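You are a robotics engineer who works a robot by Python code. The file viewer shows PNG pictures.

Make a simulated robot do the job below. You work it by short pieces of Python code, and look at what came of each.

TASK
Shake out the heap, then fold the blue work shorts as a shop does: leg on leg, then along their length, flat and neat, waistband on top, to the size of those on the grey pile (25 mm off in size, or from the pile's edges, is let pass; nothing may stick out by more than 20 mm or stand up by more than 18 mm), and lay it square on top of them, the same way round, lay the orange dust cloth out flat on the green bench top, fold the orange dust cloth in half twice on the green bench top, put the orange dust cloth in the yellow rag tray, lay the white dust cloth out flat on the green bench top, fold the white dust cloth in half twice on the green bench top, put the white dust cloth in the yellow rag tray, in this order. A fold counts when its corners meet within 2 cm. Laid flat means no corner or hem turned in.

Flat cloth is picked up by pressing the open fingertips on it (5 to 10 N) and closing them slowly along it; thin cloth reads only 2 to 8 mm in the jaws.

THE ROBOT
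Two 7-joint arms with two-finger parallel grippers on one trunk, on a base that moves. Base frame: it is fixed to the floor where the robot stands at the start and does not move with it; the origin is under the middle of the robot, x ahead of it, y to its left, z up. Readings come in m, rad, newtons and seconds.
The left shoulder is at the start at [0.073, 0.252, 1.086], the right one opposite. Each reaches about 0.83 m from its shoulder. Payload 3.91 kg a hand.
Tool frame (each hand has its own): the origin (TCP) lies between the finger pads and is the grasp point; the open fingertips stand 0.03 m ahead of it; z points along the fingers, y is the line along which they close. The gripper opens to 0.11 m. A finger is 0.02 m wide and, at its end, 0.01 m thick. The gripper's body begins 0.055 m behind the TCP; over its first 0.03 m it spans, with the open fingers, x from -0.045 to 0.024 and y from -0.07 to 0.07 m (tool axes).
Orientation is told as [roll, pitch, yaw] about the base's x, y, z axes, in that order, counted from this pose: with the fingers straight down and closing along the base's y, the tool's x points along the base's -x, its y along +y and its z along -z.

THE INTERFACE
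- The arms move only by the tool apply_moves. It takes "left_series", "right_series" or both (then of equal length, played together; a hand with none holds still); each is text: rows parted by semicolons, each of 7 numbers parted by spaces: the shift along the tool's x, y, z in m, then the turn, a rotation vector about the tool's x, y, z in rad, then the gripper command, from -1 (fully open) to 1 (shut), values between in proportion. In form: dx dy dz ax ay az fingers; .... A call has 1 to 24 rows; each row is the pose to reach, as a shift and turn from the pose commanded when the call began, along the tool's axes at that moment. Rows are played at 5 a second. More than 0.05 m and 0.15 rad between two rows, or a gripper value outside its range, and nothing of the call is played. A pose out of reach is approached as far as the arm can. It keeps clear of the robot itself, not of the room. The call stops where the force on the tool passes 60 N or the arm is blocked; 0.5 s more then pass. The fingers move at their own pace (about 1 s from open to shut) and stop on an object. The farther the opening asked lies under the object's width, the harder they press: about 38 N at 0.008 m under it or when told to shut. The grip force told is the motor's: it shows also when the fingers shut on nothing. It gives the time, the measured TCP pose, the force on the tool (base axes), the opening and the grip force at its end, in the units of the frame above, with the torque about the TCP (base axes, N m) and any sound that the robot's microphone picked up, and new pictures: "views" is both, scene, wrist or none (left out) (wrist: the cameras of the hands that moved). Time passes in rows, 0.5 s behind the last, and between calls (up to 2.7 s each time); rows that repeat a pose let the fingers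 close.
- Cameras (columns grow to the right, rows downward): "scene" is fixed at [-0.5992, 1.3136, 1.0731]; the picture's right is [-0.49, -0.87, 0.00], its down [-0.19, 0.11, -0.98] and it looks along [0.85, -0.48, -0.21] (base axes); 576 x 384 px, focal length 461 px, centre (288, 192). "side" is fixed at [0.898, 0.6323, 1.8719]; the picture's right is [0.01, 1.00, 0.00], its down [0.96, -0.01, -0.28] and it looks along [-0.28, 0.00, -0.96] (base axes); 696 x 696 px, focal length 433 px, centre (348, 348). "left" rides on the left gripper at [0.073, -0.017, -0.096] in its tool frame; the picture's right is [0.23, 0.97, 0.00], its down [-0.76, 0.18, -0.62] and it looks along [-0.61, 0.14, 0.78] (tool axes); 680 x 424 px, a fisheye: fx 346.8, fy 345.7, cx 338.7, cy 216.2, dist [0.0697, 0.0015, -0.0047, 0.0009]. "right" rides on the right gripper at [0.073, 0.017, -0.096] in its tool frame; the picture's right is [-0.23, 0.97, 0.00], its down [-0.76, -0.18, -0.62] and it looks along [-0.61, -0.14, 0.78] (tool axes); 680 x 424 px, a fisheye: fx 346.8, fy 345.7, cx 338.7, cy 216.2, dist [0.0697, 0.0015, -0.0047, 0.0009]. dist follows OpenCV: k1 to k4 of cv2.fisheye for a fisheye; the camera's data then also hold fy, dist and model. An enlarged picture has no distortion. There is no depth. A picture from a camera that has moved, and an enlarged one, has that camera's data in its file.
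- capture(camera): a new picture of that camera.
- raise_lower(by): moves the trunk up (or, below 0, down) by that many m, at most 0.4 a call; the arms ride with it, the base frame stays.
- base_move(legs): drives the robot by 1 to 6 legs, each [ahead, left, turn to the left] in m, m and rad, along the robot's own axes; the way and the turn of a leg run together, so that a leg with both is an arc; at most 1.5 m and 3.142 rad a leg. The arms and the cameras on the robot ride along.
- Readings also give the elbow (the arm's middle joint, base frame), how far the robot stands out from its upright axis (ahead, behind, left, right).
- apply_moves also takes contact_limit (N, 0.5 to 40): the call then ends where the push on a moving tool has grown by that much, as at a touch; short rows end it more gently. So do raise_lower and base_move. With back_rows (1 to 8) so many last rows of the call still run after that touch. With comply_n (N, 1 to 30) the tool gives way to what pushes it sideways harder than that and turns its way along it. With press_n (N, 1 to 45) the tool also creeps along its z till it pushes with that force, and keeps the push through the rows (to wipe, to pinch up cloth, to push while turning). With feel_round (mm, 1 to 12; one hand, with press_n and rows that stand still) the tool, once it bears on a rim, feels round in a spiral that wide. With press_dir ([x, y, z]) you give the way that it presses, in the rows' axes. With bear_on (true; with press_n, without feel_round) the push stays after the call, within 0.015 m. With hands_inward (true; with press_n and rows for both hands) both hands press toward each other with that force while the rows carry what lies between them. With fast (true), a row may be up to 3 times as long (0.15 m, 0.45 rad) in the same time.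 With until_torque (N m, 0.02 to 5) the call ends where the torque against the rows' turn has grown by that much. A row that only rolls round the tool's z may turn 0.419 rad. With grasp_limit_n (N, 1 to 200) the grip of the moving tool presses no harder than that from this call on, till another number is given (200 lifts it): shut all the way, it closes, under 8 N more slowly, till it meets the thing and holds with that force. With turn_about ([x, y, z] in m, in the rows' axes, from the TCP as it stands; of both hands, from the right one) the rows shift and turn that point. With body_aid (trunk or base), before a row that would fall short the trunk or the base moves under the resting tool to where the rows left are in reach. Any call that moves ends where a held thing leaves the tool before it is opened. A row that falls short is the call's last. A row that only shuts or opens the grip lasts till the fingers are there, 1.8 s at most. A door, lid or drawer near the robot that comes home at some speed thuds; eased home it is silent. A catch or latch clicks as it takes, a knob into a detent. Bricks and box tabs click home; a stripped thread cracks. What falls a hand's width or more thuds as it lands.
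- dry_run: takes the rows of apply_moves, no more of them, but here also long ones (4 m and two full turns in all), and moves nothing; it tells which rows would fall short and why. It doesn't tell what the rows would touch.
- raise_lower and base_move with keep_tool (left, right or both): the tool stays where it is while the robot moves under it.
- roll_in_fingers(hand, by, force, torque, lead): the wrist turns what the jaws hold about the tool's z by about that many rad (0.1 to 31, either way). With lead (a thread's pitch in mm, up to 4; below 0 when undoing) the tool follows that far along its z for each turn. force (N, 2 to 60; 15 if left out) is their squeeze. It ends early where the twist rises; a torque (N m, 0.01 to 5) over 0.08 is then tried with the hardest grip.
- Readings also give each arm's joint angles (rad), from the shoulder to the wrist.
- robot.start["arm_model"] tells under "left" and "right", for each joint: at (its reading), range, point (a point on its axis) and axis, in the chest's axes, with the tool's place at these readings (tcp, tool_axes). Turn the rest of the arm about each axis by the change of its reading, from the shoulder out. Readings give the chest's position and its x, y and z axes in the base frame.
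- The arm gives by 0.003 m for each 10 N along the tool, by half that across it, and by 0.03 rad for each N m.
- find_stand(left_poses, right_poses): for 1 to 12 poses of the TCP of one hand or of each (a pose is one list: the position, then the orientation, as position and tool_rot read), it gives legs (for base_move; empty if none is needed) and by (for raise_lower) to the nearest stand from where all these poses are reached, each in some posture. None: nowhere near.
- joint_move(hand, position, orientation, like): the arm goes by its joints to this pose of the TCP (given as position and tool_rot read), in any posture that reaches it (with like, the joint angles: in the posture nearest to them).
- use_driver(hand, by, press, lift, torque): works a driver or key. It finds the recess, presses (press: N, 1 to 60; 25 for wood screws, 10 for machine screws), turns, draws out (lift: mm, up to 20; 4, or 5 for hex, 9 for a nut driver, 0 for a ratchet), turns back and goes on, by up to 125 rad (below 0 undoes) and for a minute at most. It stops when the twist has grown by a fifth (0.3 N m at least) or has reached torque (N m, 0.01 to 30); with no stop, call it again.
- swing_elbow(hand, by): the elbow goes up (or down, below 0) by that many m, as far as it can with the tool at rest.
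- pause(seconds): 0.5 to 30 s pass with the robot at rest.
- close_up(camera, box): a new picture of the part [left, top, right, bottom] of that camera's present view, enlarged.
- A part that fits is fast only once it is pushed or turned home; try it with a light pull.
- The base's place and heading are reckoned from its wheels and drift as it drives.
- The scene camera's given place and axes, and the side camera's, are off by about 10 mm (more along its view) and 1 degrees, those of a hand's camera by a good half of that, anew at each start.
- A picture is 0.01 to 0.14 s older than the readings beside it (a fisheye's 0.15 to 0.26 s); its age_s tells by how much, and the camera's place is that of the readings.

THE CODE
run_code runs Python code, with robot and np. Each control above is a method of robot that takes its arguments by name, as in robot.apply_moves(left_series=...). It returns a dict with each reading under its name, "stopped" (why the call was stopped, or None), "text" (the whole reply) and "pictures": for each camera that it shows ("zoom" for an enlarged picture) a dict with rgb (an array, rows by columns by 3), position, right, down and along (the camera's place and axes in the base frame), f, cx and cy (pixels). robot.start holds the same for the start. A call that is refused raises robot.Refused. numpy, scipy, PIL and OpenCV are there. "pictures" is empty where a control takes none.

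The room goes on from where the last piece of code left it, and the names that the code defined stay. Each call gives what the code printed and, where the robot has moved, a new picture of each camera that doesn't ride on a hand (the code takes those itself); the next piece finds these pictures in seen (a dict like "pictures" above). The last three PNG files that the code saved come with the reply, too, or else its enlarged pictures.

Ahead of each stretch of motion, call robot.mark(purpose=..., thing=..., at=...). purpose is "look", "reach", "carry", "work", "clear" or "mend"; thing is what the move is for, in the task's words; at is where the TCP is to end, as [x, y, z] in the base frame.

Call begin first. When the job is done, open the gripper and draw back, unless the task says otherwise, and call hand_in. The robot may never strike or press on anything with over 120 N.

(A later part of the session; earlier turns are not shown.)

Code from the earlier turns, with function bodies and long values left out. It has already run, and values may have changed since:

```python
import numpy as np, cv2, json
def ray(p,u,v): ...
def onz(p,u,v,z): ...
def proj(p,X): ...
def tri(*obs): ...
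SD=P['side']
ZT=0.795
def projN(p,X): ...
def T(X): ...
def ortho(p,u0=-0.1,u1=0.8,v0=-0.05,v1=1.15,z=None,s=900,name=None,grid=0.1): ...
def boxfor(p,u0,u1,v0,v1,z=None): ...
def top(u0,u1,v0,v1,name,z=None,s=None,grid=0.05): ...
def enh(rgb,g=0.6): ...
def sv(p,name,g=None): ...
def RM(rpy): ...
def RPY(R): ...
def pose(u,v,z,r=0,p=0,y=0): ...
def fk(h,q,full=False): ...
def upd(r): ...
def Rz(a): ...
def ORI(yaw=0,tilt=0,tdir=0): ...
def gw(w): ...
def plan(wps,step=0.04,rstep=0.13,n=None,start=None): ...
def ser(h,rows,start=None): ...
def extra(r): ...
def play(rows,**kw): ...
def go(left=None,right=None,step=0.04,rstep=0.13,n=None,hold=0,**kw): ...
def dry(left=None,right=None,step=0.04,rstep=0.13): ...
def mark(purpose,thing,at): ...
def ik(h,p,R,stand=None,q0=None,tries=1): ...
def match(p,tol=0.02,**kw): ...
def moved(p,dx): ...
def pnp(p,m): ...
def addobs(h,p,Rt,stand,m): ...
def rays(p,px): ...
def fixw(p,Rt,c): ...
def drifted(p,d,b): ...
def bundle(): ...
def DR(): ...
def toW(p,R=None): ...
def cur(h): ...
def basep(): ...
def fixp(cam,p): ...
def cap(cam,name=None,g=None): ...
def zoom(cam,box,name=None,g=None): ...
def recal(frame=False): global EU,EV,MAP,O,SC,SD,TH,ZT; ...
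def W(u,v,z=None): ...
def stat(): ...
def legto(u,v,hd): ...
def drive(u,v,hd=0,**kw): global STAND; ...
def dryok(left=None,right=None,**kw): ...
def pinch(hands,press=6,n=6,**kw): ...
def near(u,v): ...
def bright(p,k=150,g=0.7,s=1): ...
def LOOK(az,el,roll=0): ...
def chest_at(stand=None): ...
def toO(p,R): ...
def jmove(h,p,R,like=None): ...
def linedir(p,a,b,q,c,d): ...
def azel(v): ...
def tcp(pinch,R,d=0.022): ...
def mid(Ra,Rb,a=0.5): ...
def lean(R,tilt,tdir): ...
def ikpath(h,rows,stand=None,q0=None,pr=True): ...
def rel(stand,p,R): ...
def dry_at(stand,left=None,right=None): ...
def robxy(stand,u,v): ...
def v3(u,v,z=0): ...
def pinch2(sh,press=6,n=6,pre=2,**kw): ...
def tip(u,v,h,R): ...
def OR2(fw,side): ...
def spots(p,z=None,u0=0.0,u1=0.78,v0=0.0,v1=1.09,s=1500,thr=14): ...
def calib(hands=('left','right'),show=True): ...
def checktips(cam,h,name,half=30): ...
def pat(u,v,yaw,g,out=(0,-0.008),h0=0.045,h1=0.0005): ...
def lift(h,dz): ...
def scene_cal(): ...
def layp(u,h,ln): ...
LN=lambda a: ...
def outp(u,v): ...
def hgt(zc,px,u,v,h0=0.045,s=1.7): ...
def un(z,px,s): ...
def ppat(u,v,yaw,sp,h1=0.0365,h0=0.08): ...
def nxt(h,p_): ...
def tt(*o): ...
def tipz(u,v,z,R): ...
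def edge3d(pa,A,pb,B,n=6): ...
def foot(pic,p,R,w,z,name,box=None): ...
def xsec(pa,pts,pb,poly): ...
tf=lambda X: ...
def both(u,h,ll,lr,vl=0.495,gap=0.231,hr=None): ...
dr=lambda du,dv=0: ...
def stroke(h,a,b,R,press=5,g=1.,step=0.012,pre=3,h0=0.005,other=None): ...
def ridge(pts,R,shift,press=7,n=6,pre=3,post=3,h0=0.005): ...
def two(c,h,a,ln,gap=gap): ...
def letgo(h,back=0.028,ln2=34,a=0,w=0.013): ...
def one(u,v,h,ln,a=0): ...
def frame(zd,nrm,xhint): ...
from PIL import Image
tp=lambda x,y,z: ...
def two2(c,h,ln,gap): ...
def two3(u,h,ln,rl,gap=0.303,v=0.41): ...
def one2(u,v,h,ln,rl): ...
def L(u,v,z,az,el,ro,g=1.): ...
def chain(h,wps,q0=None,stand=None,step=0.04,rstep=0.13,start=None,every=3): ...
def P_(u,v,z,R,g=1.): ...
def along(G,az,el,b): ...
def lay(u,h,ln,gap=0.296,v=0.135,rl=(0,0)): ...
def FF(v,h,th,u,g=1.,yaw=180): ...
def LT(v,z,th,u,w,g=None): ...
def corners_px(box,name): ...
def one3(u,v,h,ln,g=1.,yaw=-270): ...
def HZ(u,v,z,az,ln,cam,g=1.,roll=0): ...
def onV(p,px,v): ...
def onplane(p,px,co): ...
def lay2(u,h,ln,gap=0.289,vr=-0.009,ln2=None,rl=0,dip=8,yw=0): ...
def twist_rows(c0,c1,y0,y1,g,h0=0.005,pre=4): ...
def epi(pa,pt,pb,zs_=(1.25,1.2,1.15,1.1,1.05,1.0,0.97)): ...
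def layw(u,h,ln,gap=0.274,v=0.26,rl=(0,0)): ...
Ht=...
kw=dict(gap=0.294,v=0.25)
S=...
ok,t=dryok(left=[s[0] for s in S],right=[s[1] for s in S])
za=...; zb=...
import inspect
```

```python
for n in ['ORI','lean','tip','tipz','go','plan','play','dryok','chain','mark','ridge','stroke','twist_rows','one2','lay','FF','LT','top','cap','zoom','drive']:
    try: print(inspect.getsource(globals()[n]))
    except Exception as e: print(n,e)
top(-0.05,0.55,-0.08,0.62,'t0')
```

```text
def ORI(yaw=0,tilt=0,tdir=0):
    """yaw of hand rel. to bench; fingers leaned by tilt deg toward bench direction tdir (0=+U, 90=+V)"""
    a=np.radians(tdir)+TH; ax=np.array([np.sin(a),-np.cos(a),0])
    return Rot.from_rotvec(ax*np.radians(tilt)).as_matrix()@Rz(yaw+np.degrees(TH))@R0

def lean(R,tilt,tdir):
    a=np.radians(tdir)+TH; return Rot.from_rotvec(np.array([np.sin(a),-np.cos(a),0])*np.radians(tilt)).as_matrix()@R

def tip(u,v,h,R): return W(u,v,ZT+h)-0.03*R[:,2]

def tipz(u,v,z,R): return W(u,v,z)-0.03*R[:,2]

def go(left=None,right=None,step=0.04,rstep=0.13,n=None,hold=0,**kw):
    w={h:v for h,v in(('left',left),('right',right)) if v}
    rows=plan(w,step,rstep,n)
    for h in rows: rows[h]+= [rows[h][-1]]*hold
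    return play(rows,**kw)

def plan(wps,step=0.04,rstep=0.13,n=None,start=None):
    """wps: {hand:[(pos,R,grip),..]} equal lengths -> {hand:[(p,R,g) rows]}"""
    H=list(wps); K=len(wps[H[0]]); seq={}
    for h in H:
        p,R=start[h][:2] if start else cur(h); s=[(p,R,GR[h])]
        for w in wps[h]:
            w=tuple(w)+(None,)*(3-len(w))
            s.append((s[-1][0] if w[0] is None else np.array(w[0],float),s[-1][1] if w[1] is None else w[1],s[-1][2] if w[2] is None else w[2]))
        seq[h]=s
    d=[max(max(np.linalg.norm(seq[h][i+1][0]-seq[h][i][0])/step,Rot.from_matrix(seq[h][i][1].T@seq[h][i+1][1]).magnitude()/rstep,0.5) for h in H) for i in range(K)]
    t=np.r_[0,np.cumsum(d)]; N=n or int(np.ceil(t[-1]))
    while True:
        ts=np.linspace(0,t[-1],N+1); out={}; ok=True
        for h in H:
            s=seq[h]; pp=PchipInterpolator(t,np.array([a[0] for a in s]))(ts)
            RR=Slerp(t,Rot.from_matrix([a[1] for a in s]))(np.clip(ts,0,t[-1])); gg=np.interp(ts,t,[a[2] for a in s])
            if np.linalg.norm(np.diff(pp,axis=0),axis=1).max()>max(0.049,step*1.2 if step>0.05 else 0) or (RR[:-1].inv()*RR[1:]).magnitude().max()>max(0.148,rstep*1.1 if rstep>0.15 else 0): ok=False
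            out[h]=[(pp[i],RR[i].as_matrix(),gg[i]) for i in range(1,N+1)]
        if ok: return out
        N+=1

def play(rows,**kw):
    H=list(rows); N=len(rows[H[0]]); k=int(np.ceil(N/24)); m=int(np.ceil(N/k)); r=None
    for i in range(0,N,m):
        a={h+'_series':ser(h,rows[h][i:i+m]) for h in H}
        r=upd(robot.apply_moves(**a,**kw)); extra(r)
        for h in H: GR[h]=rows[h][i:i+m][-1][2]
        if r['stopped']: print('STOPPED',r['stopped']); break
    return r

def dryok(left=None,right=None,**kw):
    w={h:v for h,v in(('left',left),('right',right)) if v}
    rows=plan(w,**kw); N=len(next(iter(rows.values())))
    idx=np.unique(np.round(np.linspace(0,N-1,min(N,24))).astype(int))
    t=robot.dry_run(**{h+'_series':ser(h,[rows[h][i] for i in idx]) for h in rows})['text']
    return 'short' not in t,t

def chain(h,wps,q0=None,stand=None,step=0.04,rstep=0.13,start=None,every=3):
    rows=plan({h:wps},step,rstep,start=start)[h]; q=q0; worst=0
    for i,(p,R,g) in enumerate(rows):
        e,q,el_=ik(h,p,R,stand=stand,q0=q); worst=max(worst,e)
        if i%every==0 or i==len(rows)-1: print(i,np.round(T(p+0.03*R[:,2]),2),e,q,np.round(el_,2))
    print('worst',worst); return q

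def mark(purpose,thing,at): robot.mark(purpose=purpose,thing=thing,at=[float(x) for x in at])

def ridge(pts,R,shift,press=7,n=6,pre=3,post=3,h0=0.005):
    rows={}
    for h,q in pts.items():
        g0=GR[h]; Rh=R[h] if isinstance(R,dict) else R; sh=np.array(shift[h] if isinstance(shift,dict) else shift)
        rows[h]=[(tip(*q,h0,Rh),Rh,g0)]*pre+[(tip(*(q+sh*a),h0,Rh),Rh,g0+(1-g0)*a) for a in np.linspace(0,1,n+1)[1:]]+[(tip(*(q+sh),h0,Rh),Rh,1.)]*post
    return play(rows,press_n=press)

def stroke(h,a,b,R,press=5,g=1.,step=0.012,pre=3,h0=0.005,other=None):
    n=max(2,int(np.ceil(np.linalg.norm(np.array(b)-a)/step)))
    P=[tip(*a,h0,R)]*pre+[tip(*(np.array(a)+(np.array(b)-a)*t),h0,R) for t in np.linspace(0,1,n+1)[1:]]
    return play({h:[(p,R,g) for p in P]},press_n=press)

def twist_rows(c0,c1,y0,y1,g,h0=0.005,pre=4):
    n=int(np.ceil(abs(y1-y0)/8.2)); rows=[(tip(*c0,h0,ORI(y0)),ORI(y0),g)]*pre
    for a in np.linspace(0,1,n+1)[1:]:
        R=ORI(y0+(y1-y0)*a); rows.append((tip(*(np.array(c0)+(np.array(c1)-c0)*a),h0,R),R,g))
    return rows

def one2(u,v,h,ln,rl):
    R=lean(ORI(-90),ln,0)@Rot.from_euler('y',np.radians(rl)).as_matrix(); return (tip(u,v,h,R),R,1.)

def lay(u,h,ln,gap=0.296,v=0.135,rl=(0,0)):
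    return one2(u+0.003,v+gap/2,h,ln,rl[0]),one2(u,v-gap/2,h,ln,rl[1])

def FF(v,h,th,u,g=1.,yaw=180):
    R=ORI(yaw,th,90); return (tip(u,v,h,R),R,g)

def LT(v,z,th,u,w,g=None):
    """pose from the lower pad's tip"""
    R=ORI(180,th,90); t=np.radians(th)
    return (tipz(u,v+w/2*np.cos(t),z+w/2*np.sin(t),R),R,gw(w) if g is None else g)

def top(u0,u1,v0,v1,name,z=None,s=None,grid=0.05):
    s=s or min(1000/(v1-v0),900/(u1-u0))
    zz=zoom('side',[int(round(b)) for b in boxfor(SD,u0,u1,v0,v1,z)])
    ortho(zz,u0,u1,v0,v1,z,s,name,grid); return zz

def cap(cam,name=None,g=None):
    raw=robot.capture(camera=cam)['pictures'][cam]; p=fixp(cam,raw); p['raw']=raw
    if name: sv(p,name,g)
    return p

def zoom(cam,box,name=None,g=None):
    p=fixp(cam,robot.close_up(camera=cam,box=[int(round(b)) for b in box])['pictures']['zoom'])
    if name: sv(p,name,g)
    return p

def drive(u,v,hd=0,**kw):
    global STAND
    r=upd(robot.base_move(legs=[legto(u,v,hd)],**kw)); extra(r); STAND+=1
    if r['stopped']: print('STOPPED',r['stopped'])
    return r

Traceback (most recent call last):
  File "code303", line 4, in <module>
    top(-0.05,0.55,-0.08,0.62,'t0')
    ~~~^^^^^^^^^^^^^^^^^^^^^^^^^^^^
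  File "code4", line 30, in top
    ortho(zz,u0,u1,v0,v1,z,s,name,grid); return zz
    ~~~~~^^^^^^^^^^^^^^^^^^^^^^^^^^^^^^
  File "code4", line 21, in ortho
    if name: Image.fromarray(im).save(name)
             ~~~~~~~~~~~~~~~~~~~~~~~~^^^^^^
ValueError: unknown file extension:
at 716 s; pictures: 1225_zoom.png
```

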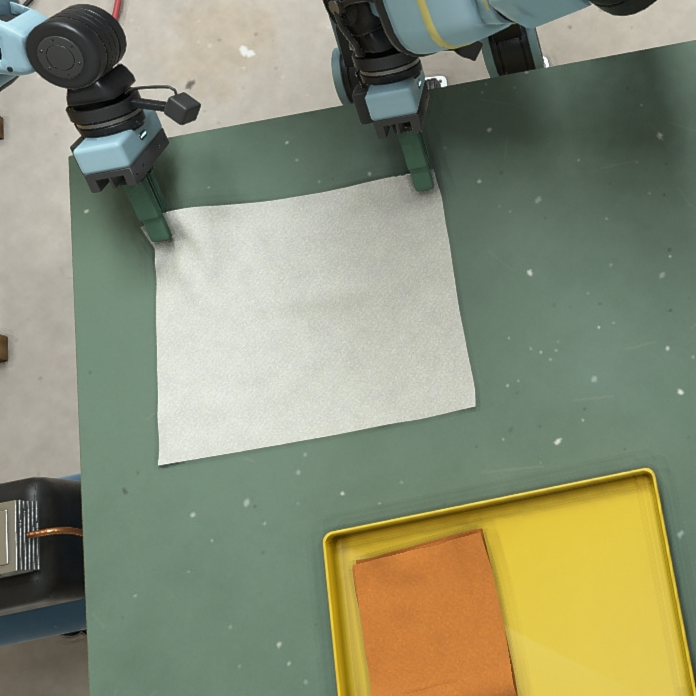

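```python
for h in ['left','right']:
    p,R=cur(h); print(h,T(p+0.03*R[:,2]))
print(dryok(left=letgo('left'),right=letgo('right'),step=0.018))
for back,ln2,a in [(0.028,34,0),(0.028,25,0),(0.022,25,0)]:
    print(back,ln2,a); chain('right',letgo('right',back,ln2,a),step=0.012,every=1)
zoom('side',boxfor(SD,0.05,0.2,0.03,0.18,None),'a.png'); zoom('side',boxfor(SD,0.05,0.2,0.32,0.47,None),'b.png')
cap('right','c.png')
```

```text
left [0.1227 0.3958 0.8112]
right [0.1257 0.1064 0.8154]
(False, 'right hand would fall short: row 2, 3 (row 2: joint 4 at its end (1 is at the shoulder); short by 0.018 m and 0.07 rad; the last pose is in reach with the trunk moved by 0.05 m; with body_aid the robot looks for a place from which the rows are in reach)')
0.028 34 0
0 [0.12 0.11 0.82] 0.007 [ 1.7   1.2  -1.62  2.47 -2.77  1.28 -0.09] [-0.13 -0.18  1.03]
1 [0.11 0.11 0.82] 0.018 [ 1.67  1.21 -1.59  2.47 -2.76  1.27 -0.11] [-0.13 -0.18  1.03]
2 [0.1  0.11 0.82] 0.02 [ 1.7   1.21 -1.54  2.47 -2.57  1.31 -0.18] [-0.13 -0.18  1.03]
3 [0.09 0.11 0.83] 0.02 [ 1.74  1.21 -1.49  2.47 -2.38  1.36 -0.23] [-0.13 -0.18  1.04]
worst 0.02
0.028 25 0
0 [0.12 0.11 0.82] 0.007 [ 1.7   1.2  -1.62  2.47 -2.77  1.28 -0.09] [-0.13 -0.18  1.03]
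1 [0.11 0.11 0.82] 0.018 [ 1.67  1.21 -1.59  2.47 -2.75  1.27 -0.11] [-0.13 -0.18  1.03]
2 [0.1  0.11 0.82] 0.015 [ 1.71  1.21 -1.54  2.47 -2.55  1.31 -0.18] [-0.13 -0.18  1.03]
3 [0.09 0.11 0.82] 0.009 [ 1.75  1.2  -1.51  2.47 -2.37  1.36 -0.23] [-0.13 -0.18  1.04]
4 [0.09 0.11 0.83] 0.0 [ 1.79  1.2  -1.48  2.47 -2.22  1.41 -0.26] [-0.12 -0.18  1.04]
worst 0.018
0.022 25 0
0 [0.12 0.11 0.82] 0.007 [ 1.7   1.2  -1.62  2.47 -2.77  1.28 -0.09] [-0.13 -0.18  1.03]
1 [0.11 0.11 0.82] 0.015 [ 1.69  1.21 -1.59  2.47 -2.72  1.28 -0.12] [-0.13 -0.18  1.03]
2 [0.11 0.11 0.82] 0.01 [ 1.73  1.21 -1.55  2.47 -2.54  1.32 -0.18] [-0.13 -0.18  1.03]
3 [0.1  0.11 0.82] 0.003 [ 1.77  1.2  -1.52  2.47 -2.38  1.36 -0.22] [-0.13 -0.18  1.04]
4 [0.1  0.11 0.83] 0.0 [ 1.81  1.19 -1.49  2.44 -2.21  1.4  -0.27] [-0.12 -0.18  1.05]
worst 0.015
at 716 s; pictures: scene, side, a.png, b.png, c.png
```

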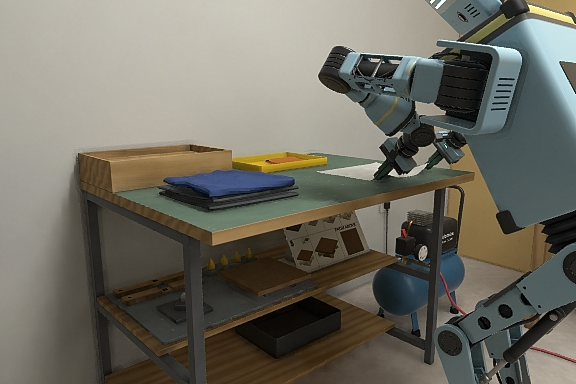

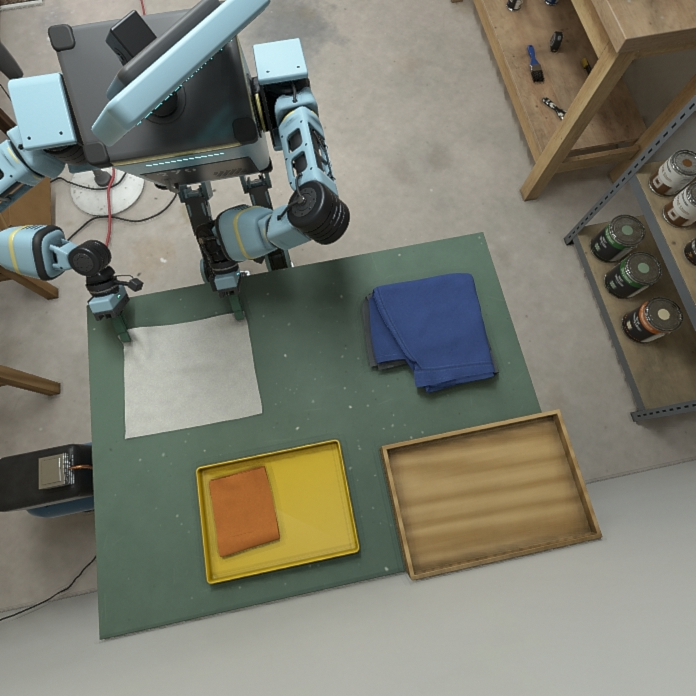

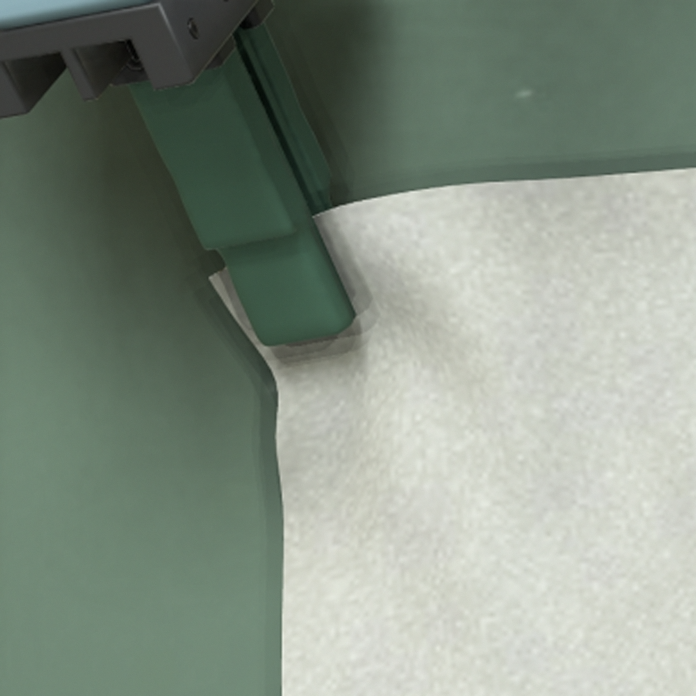

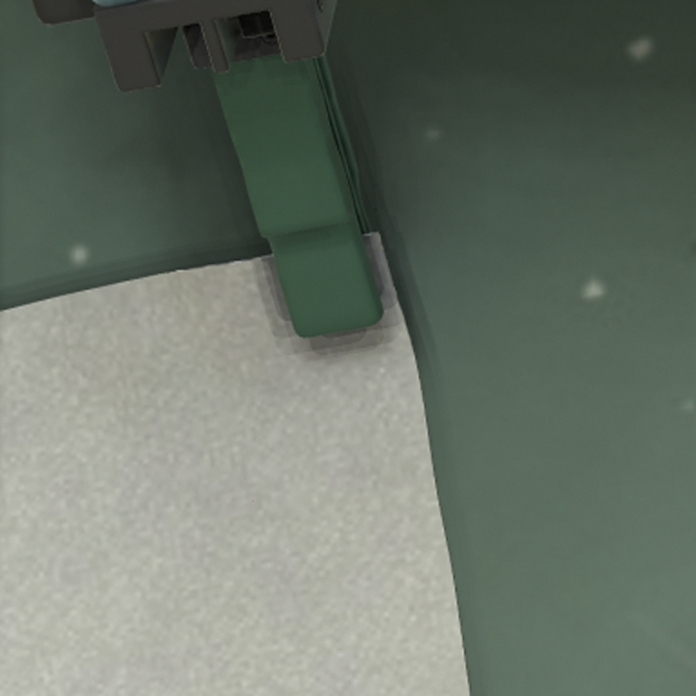

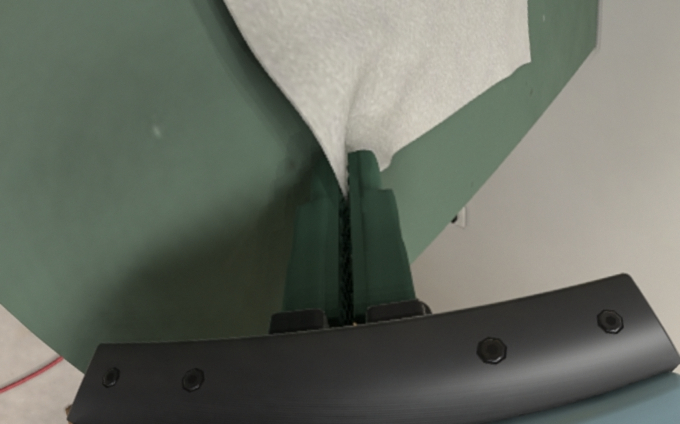

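```python
def letgo2(h,d1,d2,ln1,ln2,w=0.013,yaw2=0):
    p,R=cur(h); t=T(p+0.03*R[:,2])
    R1=lean(ORI(-90+yaw2/2),ln1,yaw2/2); R2=lean(ORI(-90+yaw2),ln2,yaw2)
    return [(p+[0,0,0.002],R,gw(w)),(tipz(t[0]+d1[0],t[1]+d1[1],t[2]+d1[2],R1),R1,gw(w+0.003)),(tipz(t[0]+d2[0],t[1]+d2[1],t[2]+d2[2],R2),R2,gw(w+0.003))]
for args in [((-0.008,-0.018,0.002),(-0.018,-0.04,0.008),42,36,0.013,0),((-0.012,-0.014,0.002),(-0.028,-0.03,0.01),38,30,0.013,0),((-0.012,-0.014,0.002),(-0.028,-0.03,0.01),42,34,0.013,20),((-0.012,-0.014,0.002),(-0.028,-0.03,0.01),42,34,0.013,-20)]:
    w=letgo2('right',*args); print(args); chain('right',w,step=0.012,every=1); print(dryok(right=w,step=0.012))
```

```text
((-0.008, -0.018, 0.002), (-0.018, -0.04, 0.008), 42, 36, 0.013, 0)
0 [0.12 0.1  0.82] 0.005 [ 1.71  1.21 -1.62  2.47 -2.75  1.27 -0.1 ] [-0.13 -0.18  1.03]
1 [0.12 0.09 0.82] 0.006 [ 1.71  1.25 -1.61  2.47 -2.71  1.24 -0.14] [-0.14 -0.18  1.04]
2 [0.12 0.08 0.82] 0.006 [ 1.72  1.29 -1.59  2.47 -2.65  1.22 -0.18] [-0.15 -0.19  1.04]
3 [0.11 0.08 0.82] 0.005 [ 1.73  1.32 -1.57  2.47 -2.56  1.21 -0.23] [-0.16 -0.19  1.05]
4 [0.11 0.07 0.82] 0.003 [ 1.75  1.36 -1.55  2.47 -2.48  1.2  -0.28] [-0.17 -0.2   1.05]
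worst 0.006
(True, 'every row is in reach')
((-0.012, -0.014, 0.002), (-0.028, -0.03, 0.01), 38, 30, 0.013, 0)
0 [0.12 0.1  0.82] 0.004 [ 1.73  1.21 -1.62  2.47 -2.71  1.28 -0.12] [-0.13 -0.18  1.03]
1 [0.11 0.09 0.82] 0.004 [ 1.76  1.26 -1.6   2.47 -2.57  1.26 -0.18] [-0.14 -0.19  1.04]
2 [0.11 0.08 0.82] 0.002 [ 1.79  1.29 -1.58  2.47 -2.45  1.26 -0.24] [-0.15 -0.19  1.05]
3 [0.1  0.08 0.83] 0.001 [ 1.82  1.32 -1.56  2.47 -2.32  1.28 -0.3 ] [-0.16 -0.19  1.06]
worst 0.004
(True, 'every row is in reach')
((-0.012, -0.014, 0.002), (-0.028, -0.03, 0.01), 42, 34, 0.013, 20)
0 [0.12 0.11 0.82] 0.004 [ 1.71  1.23 -1.62  2.47 -2.75  1.23 -0.13] [-0.14 -0.18  1.03]
1 [0.12 0.1  0.82] 0.005 [ 1.72  1.31 -1.62  2.47 -2.69  1.11 -0.26] [-0.16 -0.19  1.04]
2 [0.11 0.09 0.82] 0.003 [ 1.74  1.38 -1.62  2.47 -2.59  1.01 -0.39] [-0.18 -0.2   1.05]
3 [0.1  0.08 0.82] 0.0 [ 1.78  1.42 -1.61  2.47 -2.45  0.97 -0.55] [-0.19 -0.2   1.06]
4 [0.1  0.08 0.83] 0.0 [ 1.82  1.46 -1.6   2.45 -2.27  0.96 -0.74] [-0.2  -0.21  1.07]
worst 0.005
(True, 'every row is in reach')
((-0.012, -0.014, 0.002), (-0.028, -0.03, 0.01), 42, 34, 0.013, -20)
0 [0.12 0.1  0.82] 0.005 [ 1.71  1.18 -1.61  2.47 -2.75  1.34 -0.05] [-0.12 -0.18  1.03]
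1 [0.11 0.09 0.82] 0.01 [ 1.7   1.16 -1.59  2.47 -2.7   1.45  0.02] [-0.12 -0.17  1.02]
2 [0.11 0.08 0.82] 0.009 [ 1.72  1.15 -1.55  2.47 -2.58  1.52  0.07] [-0.11 -0.17  1.03]
3 [0.1  0.08 0.83] 0.007 [ 1.75  1.15 -1.51  2.47 -2.45  1.59  0.11] [-0.11 -0.17  1.03]
worst 0.01
(True, 'every row is in reach')
at 716 s; pictures: scene, side
```

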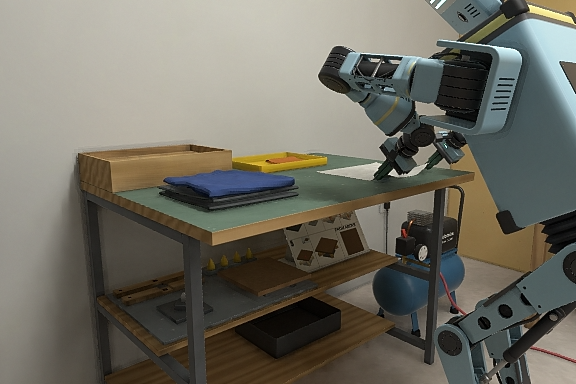

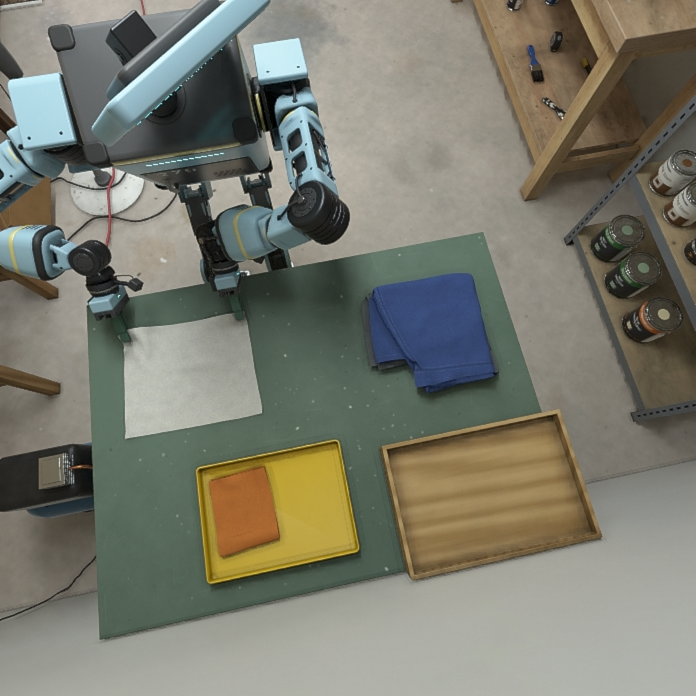

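```python
wl=letgo('left')
wr=letgo2('right',(-0.012,-0.014,0.002),(-0.029,-0.033,0.010),39,31,0.013,0)
Rr=lean(ORI(-90),20,0)
wl2=wl+[(tip(0.085,0.40,0.06,Rr),Rr,gw(0.025))]
wr2=wr+[(tip(0.095,0.068,0.06,Rr),Rr,gw(0.025))]
print(dryok(left=wl2,right=wr2,step=0.018))
mark('clear','white dust cloth',wr2[-1][0])
go(left=wl2,right=wr2,step=0.012); stat()
zz=top(-0.05,0.55,-0.08,0.62,'a.png')
```

```text
(True, 'every row is in reach')
>> left joints allow a turn about the tool's z of: [3.316, -2.967] | right joints allow a turn about the tool's z of: [3.491, -2.443] | stops so far: 1, the hardest at 62 N
left T [0.0739 0.4006 0.8891] rpy [ 20.   0. -75.] F [-0.1, 0.8, 0.4] w 0.0246 gf 0.0 q [ 2.4   0.27 -1.9   2.17  1.32 -1.32  0.37]
right T [0.0839 0.0644 0.8872] rpy [ 20.   0. -75.] F [0.4, 0.3, 0.5] w 0.0251 gf 0.2 q [ 1.93  1.31 -1.48  2.4  -1.97  1.39 -0.46]
base [-0.334   0.3775] -0.2 chest [-0.2814  0.3742  1.0979] t 719.4
at 719 s; pictures: scene, side, a.png
```

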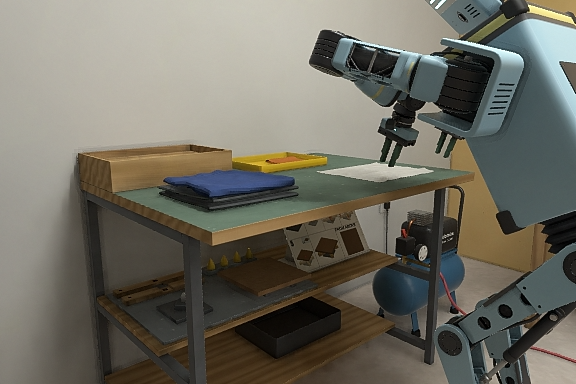

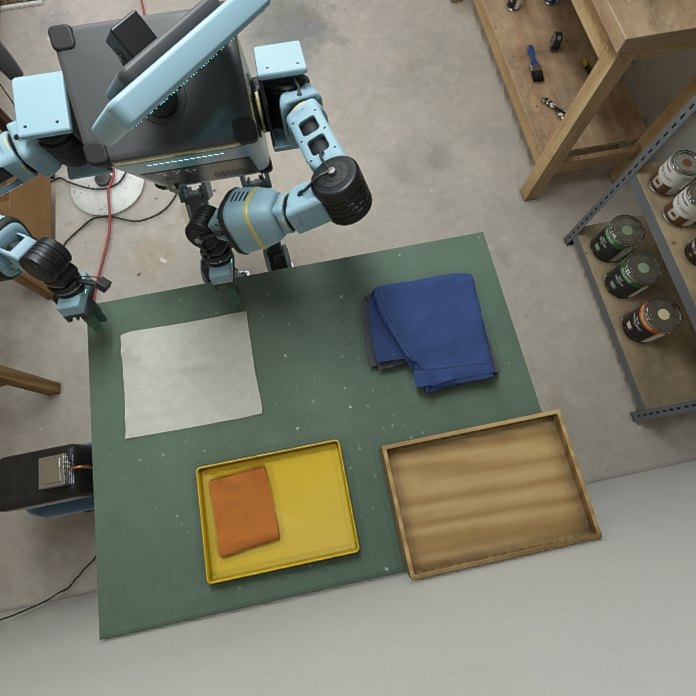

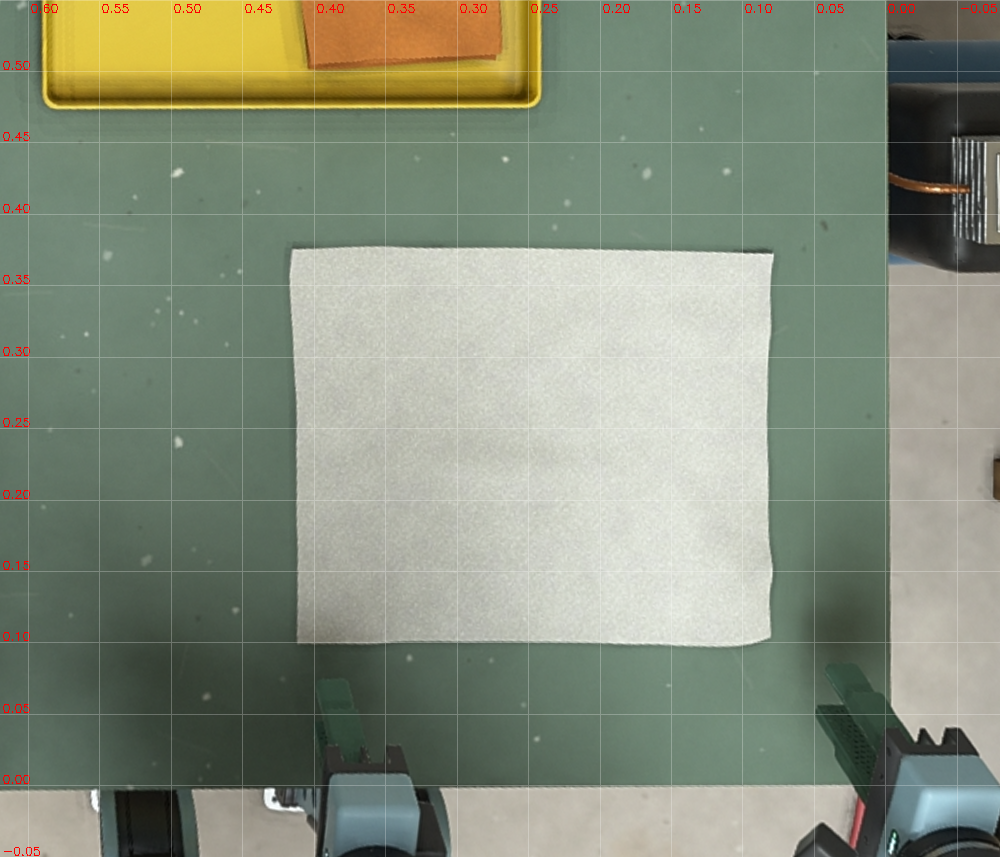

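```python
zz=top(0.07,0.41,0.05,0.45,'a.png')
zoom('scene',[305,140,445,200],'b.png')
cap('right','c.png')
im=np.array(Image.open('a.png')).astype(int)
s=im.shape[1]/0.40
import cv2
m=((im.min(2)>120)&(im.max(2)-im.min(2)<40)).astype(np.uint8)
m=cv2.morphologyEx(m,cv2.MORPH_OPEN,np.ones((5,5)));m=cv2.morphologyEx(m,cv2.MORPH_CLOSE,np.ones((7,7)))
n,lab,st,ce=cv2.connectedComponentsWithStats(m); k=1+np.argmax(st[1:,4]); m=lab==k
for u in [0.11,0.15,0.2,0.238,0.28,0.32,0.365]:
    r=int((0.41-u)*s); c=np.where(m[r])[0]; print(u,0.45-c.min()/s,0.45-c.max()/s)
for v in [0.09,0.104,0.15,0.2,0.25,0.3,0.35,0.39,0.405]:
    c=int((0.45-v)*s); r=np.where(m[:,c])[0]; print(v,0.41-r.min()/s,0.41-r.max()/s,(0.82-(r.min()+r.max())/s)/2)
```

```text
0.11 0.37360000000000004 0.08080000000000004
0.15 0.4116 0.0796
0.2 0.4124 0.08240000000000003
0.238 0.4128 0.0832
0.28 0.4136 0.0832
0.32 0.4156 0.08080000000000004
0.365 0.4168 0.0796
0.09 0.37279999999999996 0.10119999999999996 0.237
0.104 0.3732 0.09839999999999999 0.23579999999999998
0.15 0.37479999999999997 0.0988 0.23679999999999998
0.2 0.3756 0.10039999999999999 0.238
0.25 0.37679999999999997 0.10119999999999996 0.23899999999999996
0.3 0.37679999999999997 0.10159999999999997 0.23919999999999997
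0.35 0.3776 0.10119999999999996 0.23939999999999997
0.39 0.37679999999999997 0.11599999999999999 0.24639999999999998
0.405 0.376 0.11399999999999999 0.24499999999999997
at 719 s; pictures: a.png, b.png, c.png
```

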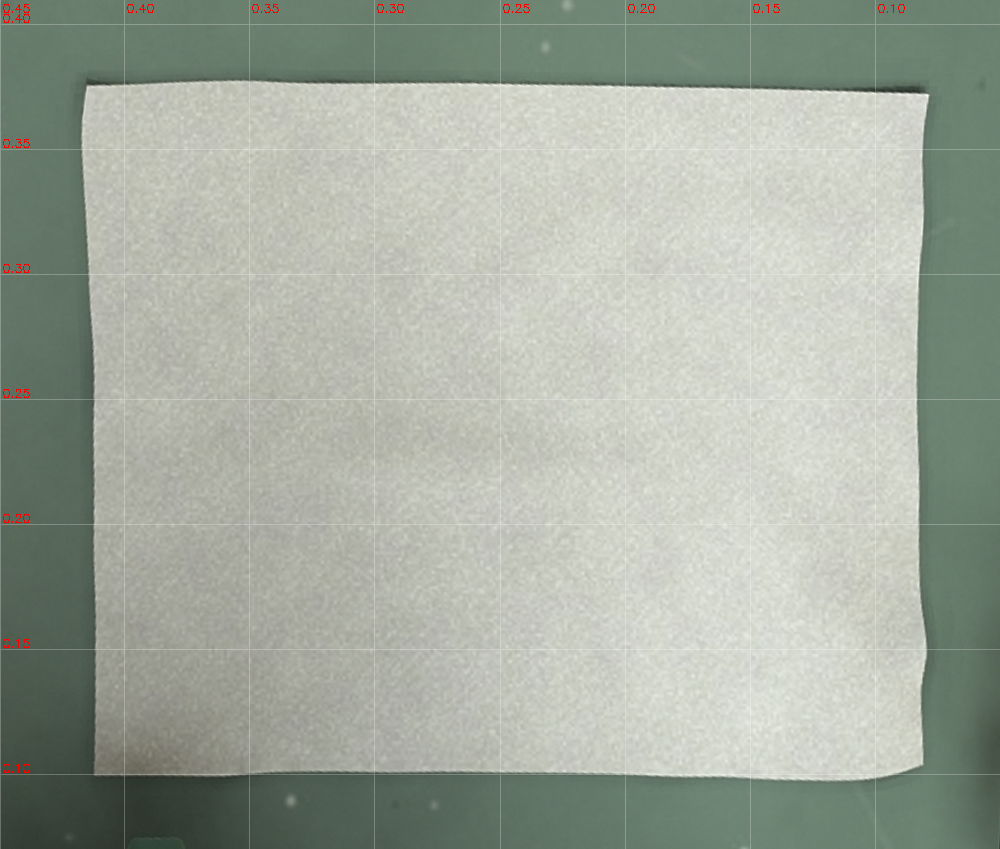

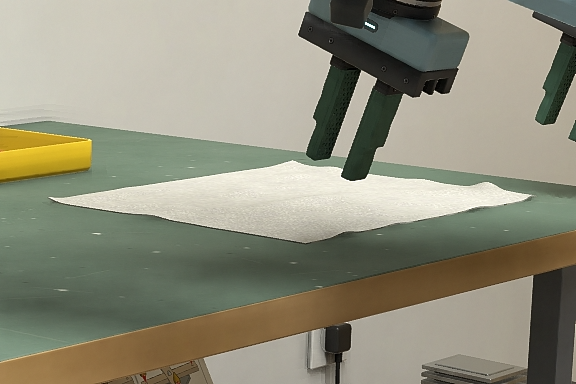

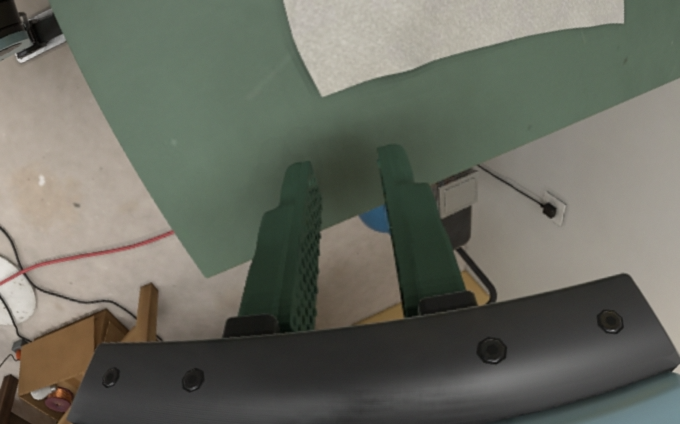

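```python
import linecache,re
ks=[k for k in linecache.cache if k.startswith('code')]
ks=sorted(ks,key=lambda k:int(k[4:]))
print(len(ks),ks[:3],ks[-3:])
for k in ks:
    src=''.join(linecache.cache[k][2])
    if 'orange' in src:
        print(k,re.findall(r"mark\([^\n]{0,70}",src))
```

```text
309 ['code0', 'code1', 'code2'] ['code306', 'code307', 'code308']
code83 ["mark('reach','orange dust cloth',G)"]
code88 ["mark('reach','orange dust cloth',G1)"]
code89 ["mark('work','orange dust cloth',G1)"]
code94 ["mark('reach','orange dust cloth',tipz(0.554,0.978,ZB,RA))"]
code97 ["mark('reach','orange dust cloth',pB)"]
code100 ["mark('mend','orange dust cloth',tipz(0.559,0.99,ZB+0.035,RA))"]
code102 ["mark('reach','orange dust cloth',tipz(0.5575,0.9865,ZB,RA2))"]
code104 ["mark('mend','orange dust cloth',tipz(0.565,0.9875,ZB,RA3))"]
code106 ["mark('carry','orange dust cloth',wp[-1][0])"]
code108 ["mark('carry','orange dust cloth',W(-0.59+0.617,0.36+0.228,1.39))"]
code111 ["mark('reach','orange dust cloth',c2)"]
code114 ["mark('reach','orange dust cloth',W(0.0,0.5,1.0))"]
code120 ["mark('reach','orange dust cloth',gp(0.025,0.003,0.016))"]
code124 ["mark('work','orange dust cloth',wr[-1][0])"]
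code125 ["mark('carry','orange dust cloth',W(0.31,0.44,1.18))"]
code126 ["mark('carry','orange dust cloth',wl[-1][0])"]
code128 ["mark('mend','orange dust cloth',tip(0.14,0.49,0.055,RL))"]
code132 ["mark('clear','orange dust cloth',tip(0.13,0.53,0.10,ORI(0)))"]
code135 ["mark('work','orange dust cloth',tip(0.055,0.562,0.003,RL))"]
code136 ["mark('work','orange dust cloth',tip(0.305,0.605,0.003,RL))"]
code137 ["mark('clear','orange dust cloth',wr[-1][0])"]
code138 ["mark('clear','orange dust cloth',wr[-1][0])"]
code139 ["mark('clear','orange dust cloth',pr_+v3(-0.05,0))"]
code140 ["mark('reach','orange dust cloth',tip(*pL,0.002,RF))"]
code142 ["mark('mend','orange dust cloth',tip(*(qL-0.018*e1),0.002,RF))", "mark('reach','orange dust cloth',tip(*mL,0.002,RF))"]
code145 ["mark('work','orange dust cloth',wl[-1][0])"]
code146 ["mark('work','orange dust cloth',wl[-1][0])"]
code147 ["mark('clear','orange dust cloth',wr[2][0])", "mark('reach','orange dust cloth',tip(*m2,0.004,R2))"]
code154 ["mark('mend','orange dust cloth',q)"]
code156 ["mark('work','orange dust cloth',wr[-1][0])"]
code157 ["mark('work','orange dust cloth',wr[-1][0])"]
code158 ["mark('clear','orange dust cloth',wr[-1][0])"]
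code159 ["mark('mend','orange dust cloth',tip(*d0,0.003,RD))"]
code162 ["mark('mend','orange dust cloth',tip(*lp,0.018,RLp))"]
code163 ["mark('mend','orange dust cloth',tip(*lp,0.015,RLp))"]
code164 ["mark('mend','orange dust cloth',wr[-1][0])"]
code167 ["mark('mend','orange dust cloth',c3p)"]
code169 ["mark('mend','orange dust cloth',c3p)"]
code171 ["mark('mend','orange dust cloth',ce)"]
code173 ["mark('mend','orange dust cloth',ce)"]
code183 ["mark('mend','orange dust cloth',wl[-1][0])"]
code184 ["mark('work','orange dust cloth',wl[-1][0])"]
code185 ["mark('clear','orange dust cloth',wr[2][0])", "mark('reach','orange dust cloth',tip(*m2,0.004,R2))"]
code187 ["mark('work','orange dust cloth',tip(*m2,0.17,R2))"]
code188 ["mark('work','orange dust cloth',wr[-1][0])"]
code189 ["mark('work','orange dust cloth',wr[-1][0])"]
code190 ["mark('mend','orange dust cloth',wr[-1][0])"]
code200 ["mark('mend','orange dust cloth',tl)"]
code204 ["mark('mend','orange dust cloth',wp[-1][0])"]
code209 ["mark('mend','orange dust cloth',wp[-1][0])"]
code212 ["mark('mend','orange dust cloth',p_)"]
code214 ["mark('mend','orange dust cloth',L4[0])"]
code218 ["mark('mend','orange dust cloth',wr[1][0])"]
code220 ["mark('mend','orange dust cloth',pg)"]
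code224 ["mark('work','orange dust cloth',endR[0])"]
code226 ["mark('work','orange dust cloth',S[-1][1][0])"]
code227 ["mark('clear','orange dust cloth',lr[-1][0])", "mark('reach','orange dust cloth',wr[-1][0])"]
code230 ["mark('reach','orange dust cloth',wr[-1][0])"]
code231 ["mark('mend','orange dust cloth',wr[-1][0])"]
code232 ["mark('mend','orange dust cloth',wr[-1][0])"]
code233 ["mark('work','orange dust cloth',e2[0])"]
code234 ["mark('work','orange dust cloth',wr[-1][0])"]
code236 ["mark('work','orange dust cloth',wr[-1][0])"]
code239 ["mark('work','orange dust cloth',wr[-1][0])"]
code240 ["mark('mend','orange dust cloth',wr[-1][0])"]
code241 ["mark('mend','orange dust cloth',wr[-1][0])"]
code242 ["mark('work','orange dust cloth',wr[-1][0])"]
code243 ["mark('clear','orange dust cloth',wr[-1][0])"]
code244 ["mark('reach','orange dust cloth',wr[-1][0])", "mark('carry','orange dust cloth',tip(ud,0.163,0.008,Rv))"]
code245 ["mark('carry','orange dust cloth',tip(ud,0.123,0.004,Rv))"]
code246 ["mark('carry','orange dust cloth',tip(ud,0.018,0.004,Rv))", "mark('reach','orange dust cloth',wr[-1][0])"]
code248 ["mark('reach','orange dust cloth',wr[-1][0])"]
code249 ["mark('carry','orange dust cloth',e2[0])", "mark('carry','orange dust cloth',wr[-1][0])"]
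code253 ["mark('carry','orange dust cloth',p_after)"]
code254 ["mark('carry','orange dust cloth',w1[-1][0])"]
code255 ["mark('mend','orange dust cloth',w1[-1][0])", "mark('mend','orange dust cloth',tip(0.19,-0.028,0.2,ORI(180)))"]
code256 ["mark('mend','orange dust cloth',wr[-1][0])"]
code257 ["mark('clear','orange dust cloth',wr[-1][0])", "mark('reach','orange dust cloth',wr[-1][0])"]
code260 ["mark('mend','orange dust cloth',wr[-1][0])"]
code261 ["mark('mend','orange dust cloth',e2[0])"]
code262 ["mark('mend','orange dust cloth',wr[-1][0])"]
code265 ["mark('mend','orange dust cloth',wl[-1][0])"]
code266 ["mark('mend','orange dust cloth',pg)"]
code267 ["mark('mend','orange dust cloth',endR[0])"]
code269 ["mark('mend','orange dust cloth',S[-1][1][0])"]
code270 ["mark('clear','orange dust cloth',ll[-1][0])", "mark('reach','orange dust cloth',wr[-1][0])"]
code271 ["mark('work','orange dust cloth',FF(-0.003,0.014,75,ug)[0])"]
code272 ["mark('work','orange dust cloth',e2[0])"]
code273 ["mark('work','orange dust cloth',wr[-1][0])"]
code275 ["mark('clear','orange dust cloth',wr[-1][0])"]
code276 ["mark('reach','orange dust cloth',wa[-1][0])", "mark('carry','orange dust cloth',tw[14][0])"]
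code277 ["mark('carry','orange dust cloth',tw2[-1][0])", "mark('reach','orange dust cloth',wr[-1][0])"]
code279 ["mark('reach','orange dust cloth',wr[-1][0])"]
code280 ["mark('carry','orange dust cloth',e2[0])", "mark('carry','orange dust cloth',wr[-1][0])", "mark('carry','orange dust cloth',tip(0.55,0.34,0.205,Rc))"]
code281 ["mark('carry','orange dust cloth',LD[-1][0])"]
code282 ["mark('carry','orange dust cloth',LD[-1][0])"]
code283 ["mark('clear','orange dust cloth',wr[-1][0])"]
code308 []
at 719 s; pictures: none, as the robot has not moved
```

```python
RF=ORI(-90); g46=gw(0.046)
mL=np.array([0.2385,0.391]); mR=np.array([0.237,0.105])
R8=lean(ORI(-90),8,0)
wl=[(tip(0.17,0.396,0.07,R8),R8,gw(0.04)),(tip(*mL,0.05,RF),RF,g46)]
wr=[(tip(0.17,0.09,0.07,R8),R8,gw(0.04)),(tip(*mR,0.05,RF),RF,g46)]
ok,t=dryok(left=wl,right=wr); print(t)
if ok:
    mark('reach','white dust cloth',tip(*mR,0.002,RF))
    go(left=wl,right=wr,step=0.028); stat()
    pl=cap('left','a.png',g=0.7); pr=cap('right','b.png',g=0.7); zt=top(0.05,0.42,0.03,0.47,'c.png',grid=0.02)
```

```text
every row is in reach
>> left joints allow a turn about the tool's z of: [2.443, -3.84] | right joints allow a turn about the tool's z of: [3.84, -2.094] | stops so far: 1, the hardest at 62 N
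left T [0.2407 0.3915 0.8804] rpy [ -0.   0. -75.] F [0.5, 0.4, 0.0] w 0.046 gf 0.2 q [ 2.21  0.14 -1.8   1.23  1.74 -1.4  -0.5 ]
right T [0.2364 0.1073 0.8803] rpy [ -0.  -0. -75.] F [0.4, -0.5, -0.3] w 0.0458 gf 0.1 q [ 2.    0.76 -1.48  1.53 -1.64  1.6  -0.8 ]
base [-0.334   0.3775] -0.2 chest [-0.2812  0.3743  1.101 ] t 721.8
at 722 s; pictures: scene, side, a.png, b.png, c.png
```

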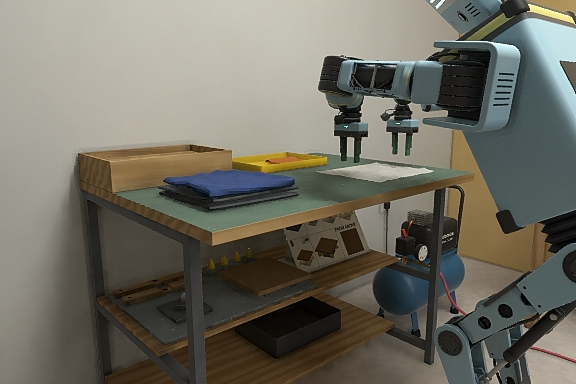

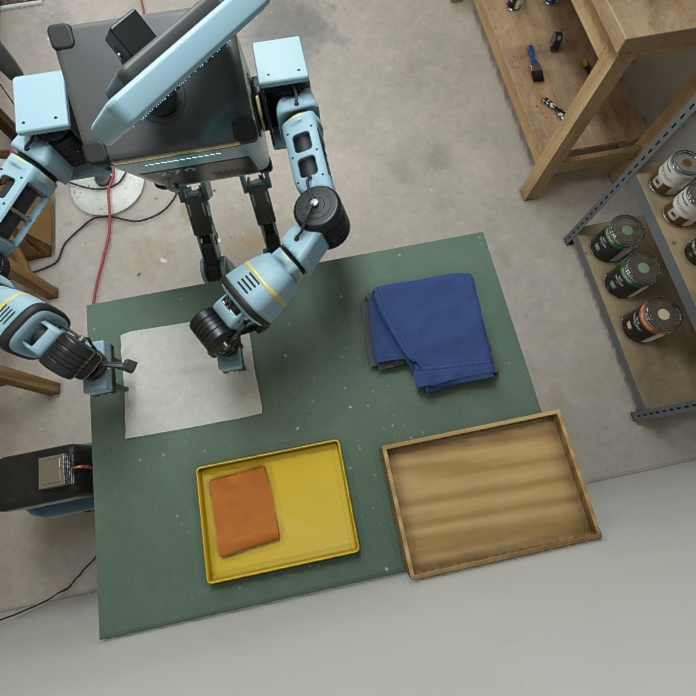

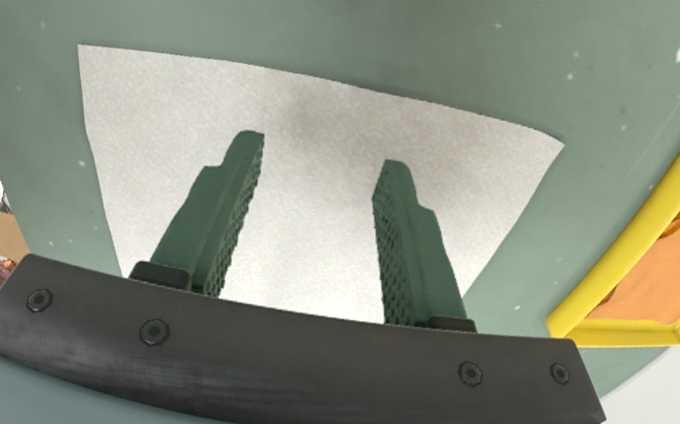

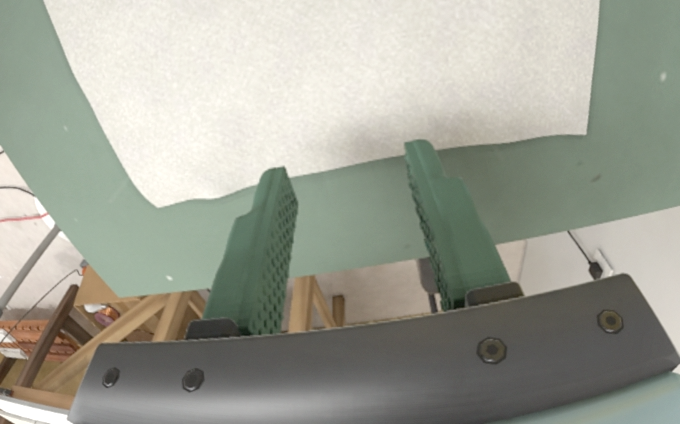

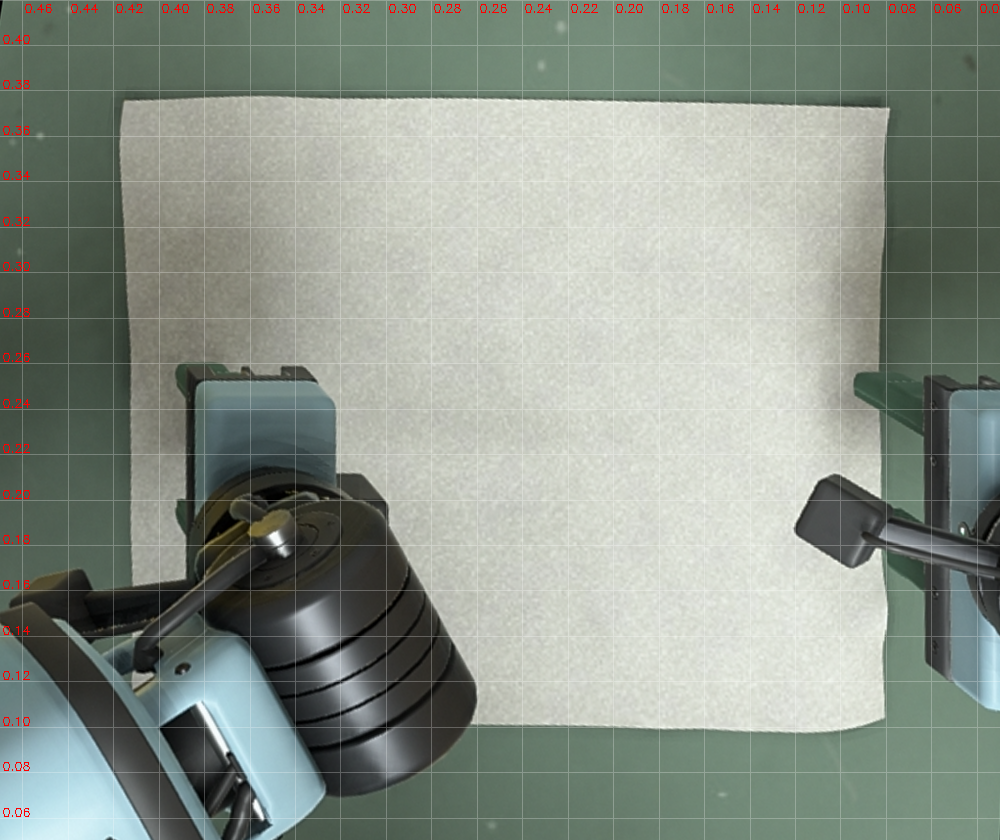

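```python
zc_=ZT+0.002
nl=T(onz(pl,78,44,zc_)); fl=T(onz(pl,564,145,zc_)); nr=T(onz(pr,157,208,zc_)); fr=T(onz(pr,587,134,zc_))
print(nl,fl,np.linalg.norm(fl-nl),(nl+fl)/2); print(nr,fr,np.linalg.norm(fr-nr),(nr+fr)/2)
print(T(onz(pl,330,80,zc_)),T(onz(pr,350,165,zc_)))
# with heights by triangulation
zs_=zoom('side',boxfor(SD,0.07,0.41,0.05,0.45,None))
for nm,uv,pp,px in (('nl',(0.0998,0.412),pl,(78,44)),('fl',(0.3757,0.415),pl,(564,145)),('nr',(0.104,0.0812),pr,(157,208)),('fr',(0.3722,0.079),pr,(587,134))):
    q=projN(zs_,W(*uv)); print(nm,tt((zs_,*np.ravel(q)),(pp,*px)))
```

```text
[0.1011 0.4132 0.8016] [0.3775 0.4147 0.8016] 0.27644381445248595 [0.2393 0.4139 0.8016]
[0.1049 0.0813 0.8016] [0.3752 0.0785 0.8016] 0.27032654469695455 [0.2401 0.0799 0.8016]
[0.2381 0.413  0.8016] [0.2333 0.0833 0.8016]
nl (array([0.0997, 0.4123, 0.7997]), array([0.0004, 0.0004]))
fl (array([0.3762, 0.4153, 0.8031]), array([0.0002, 0.0002]))
nr (array([0.1046, 0.0815, 0.8012]), array([0.0003, 0.0003]))
fr (array([0.3729, 0.0808, 0.8046]), array([0.0004, 0.0004]))
at 722 s; pictures: 1249_zoom.png
```

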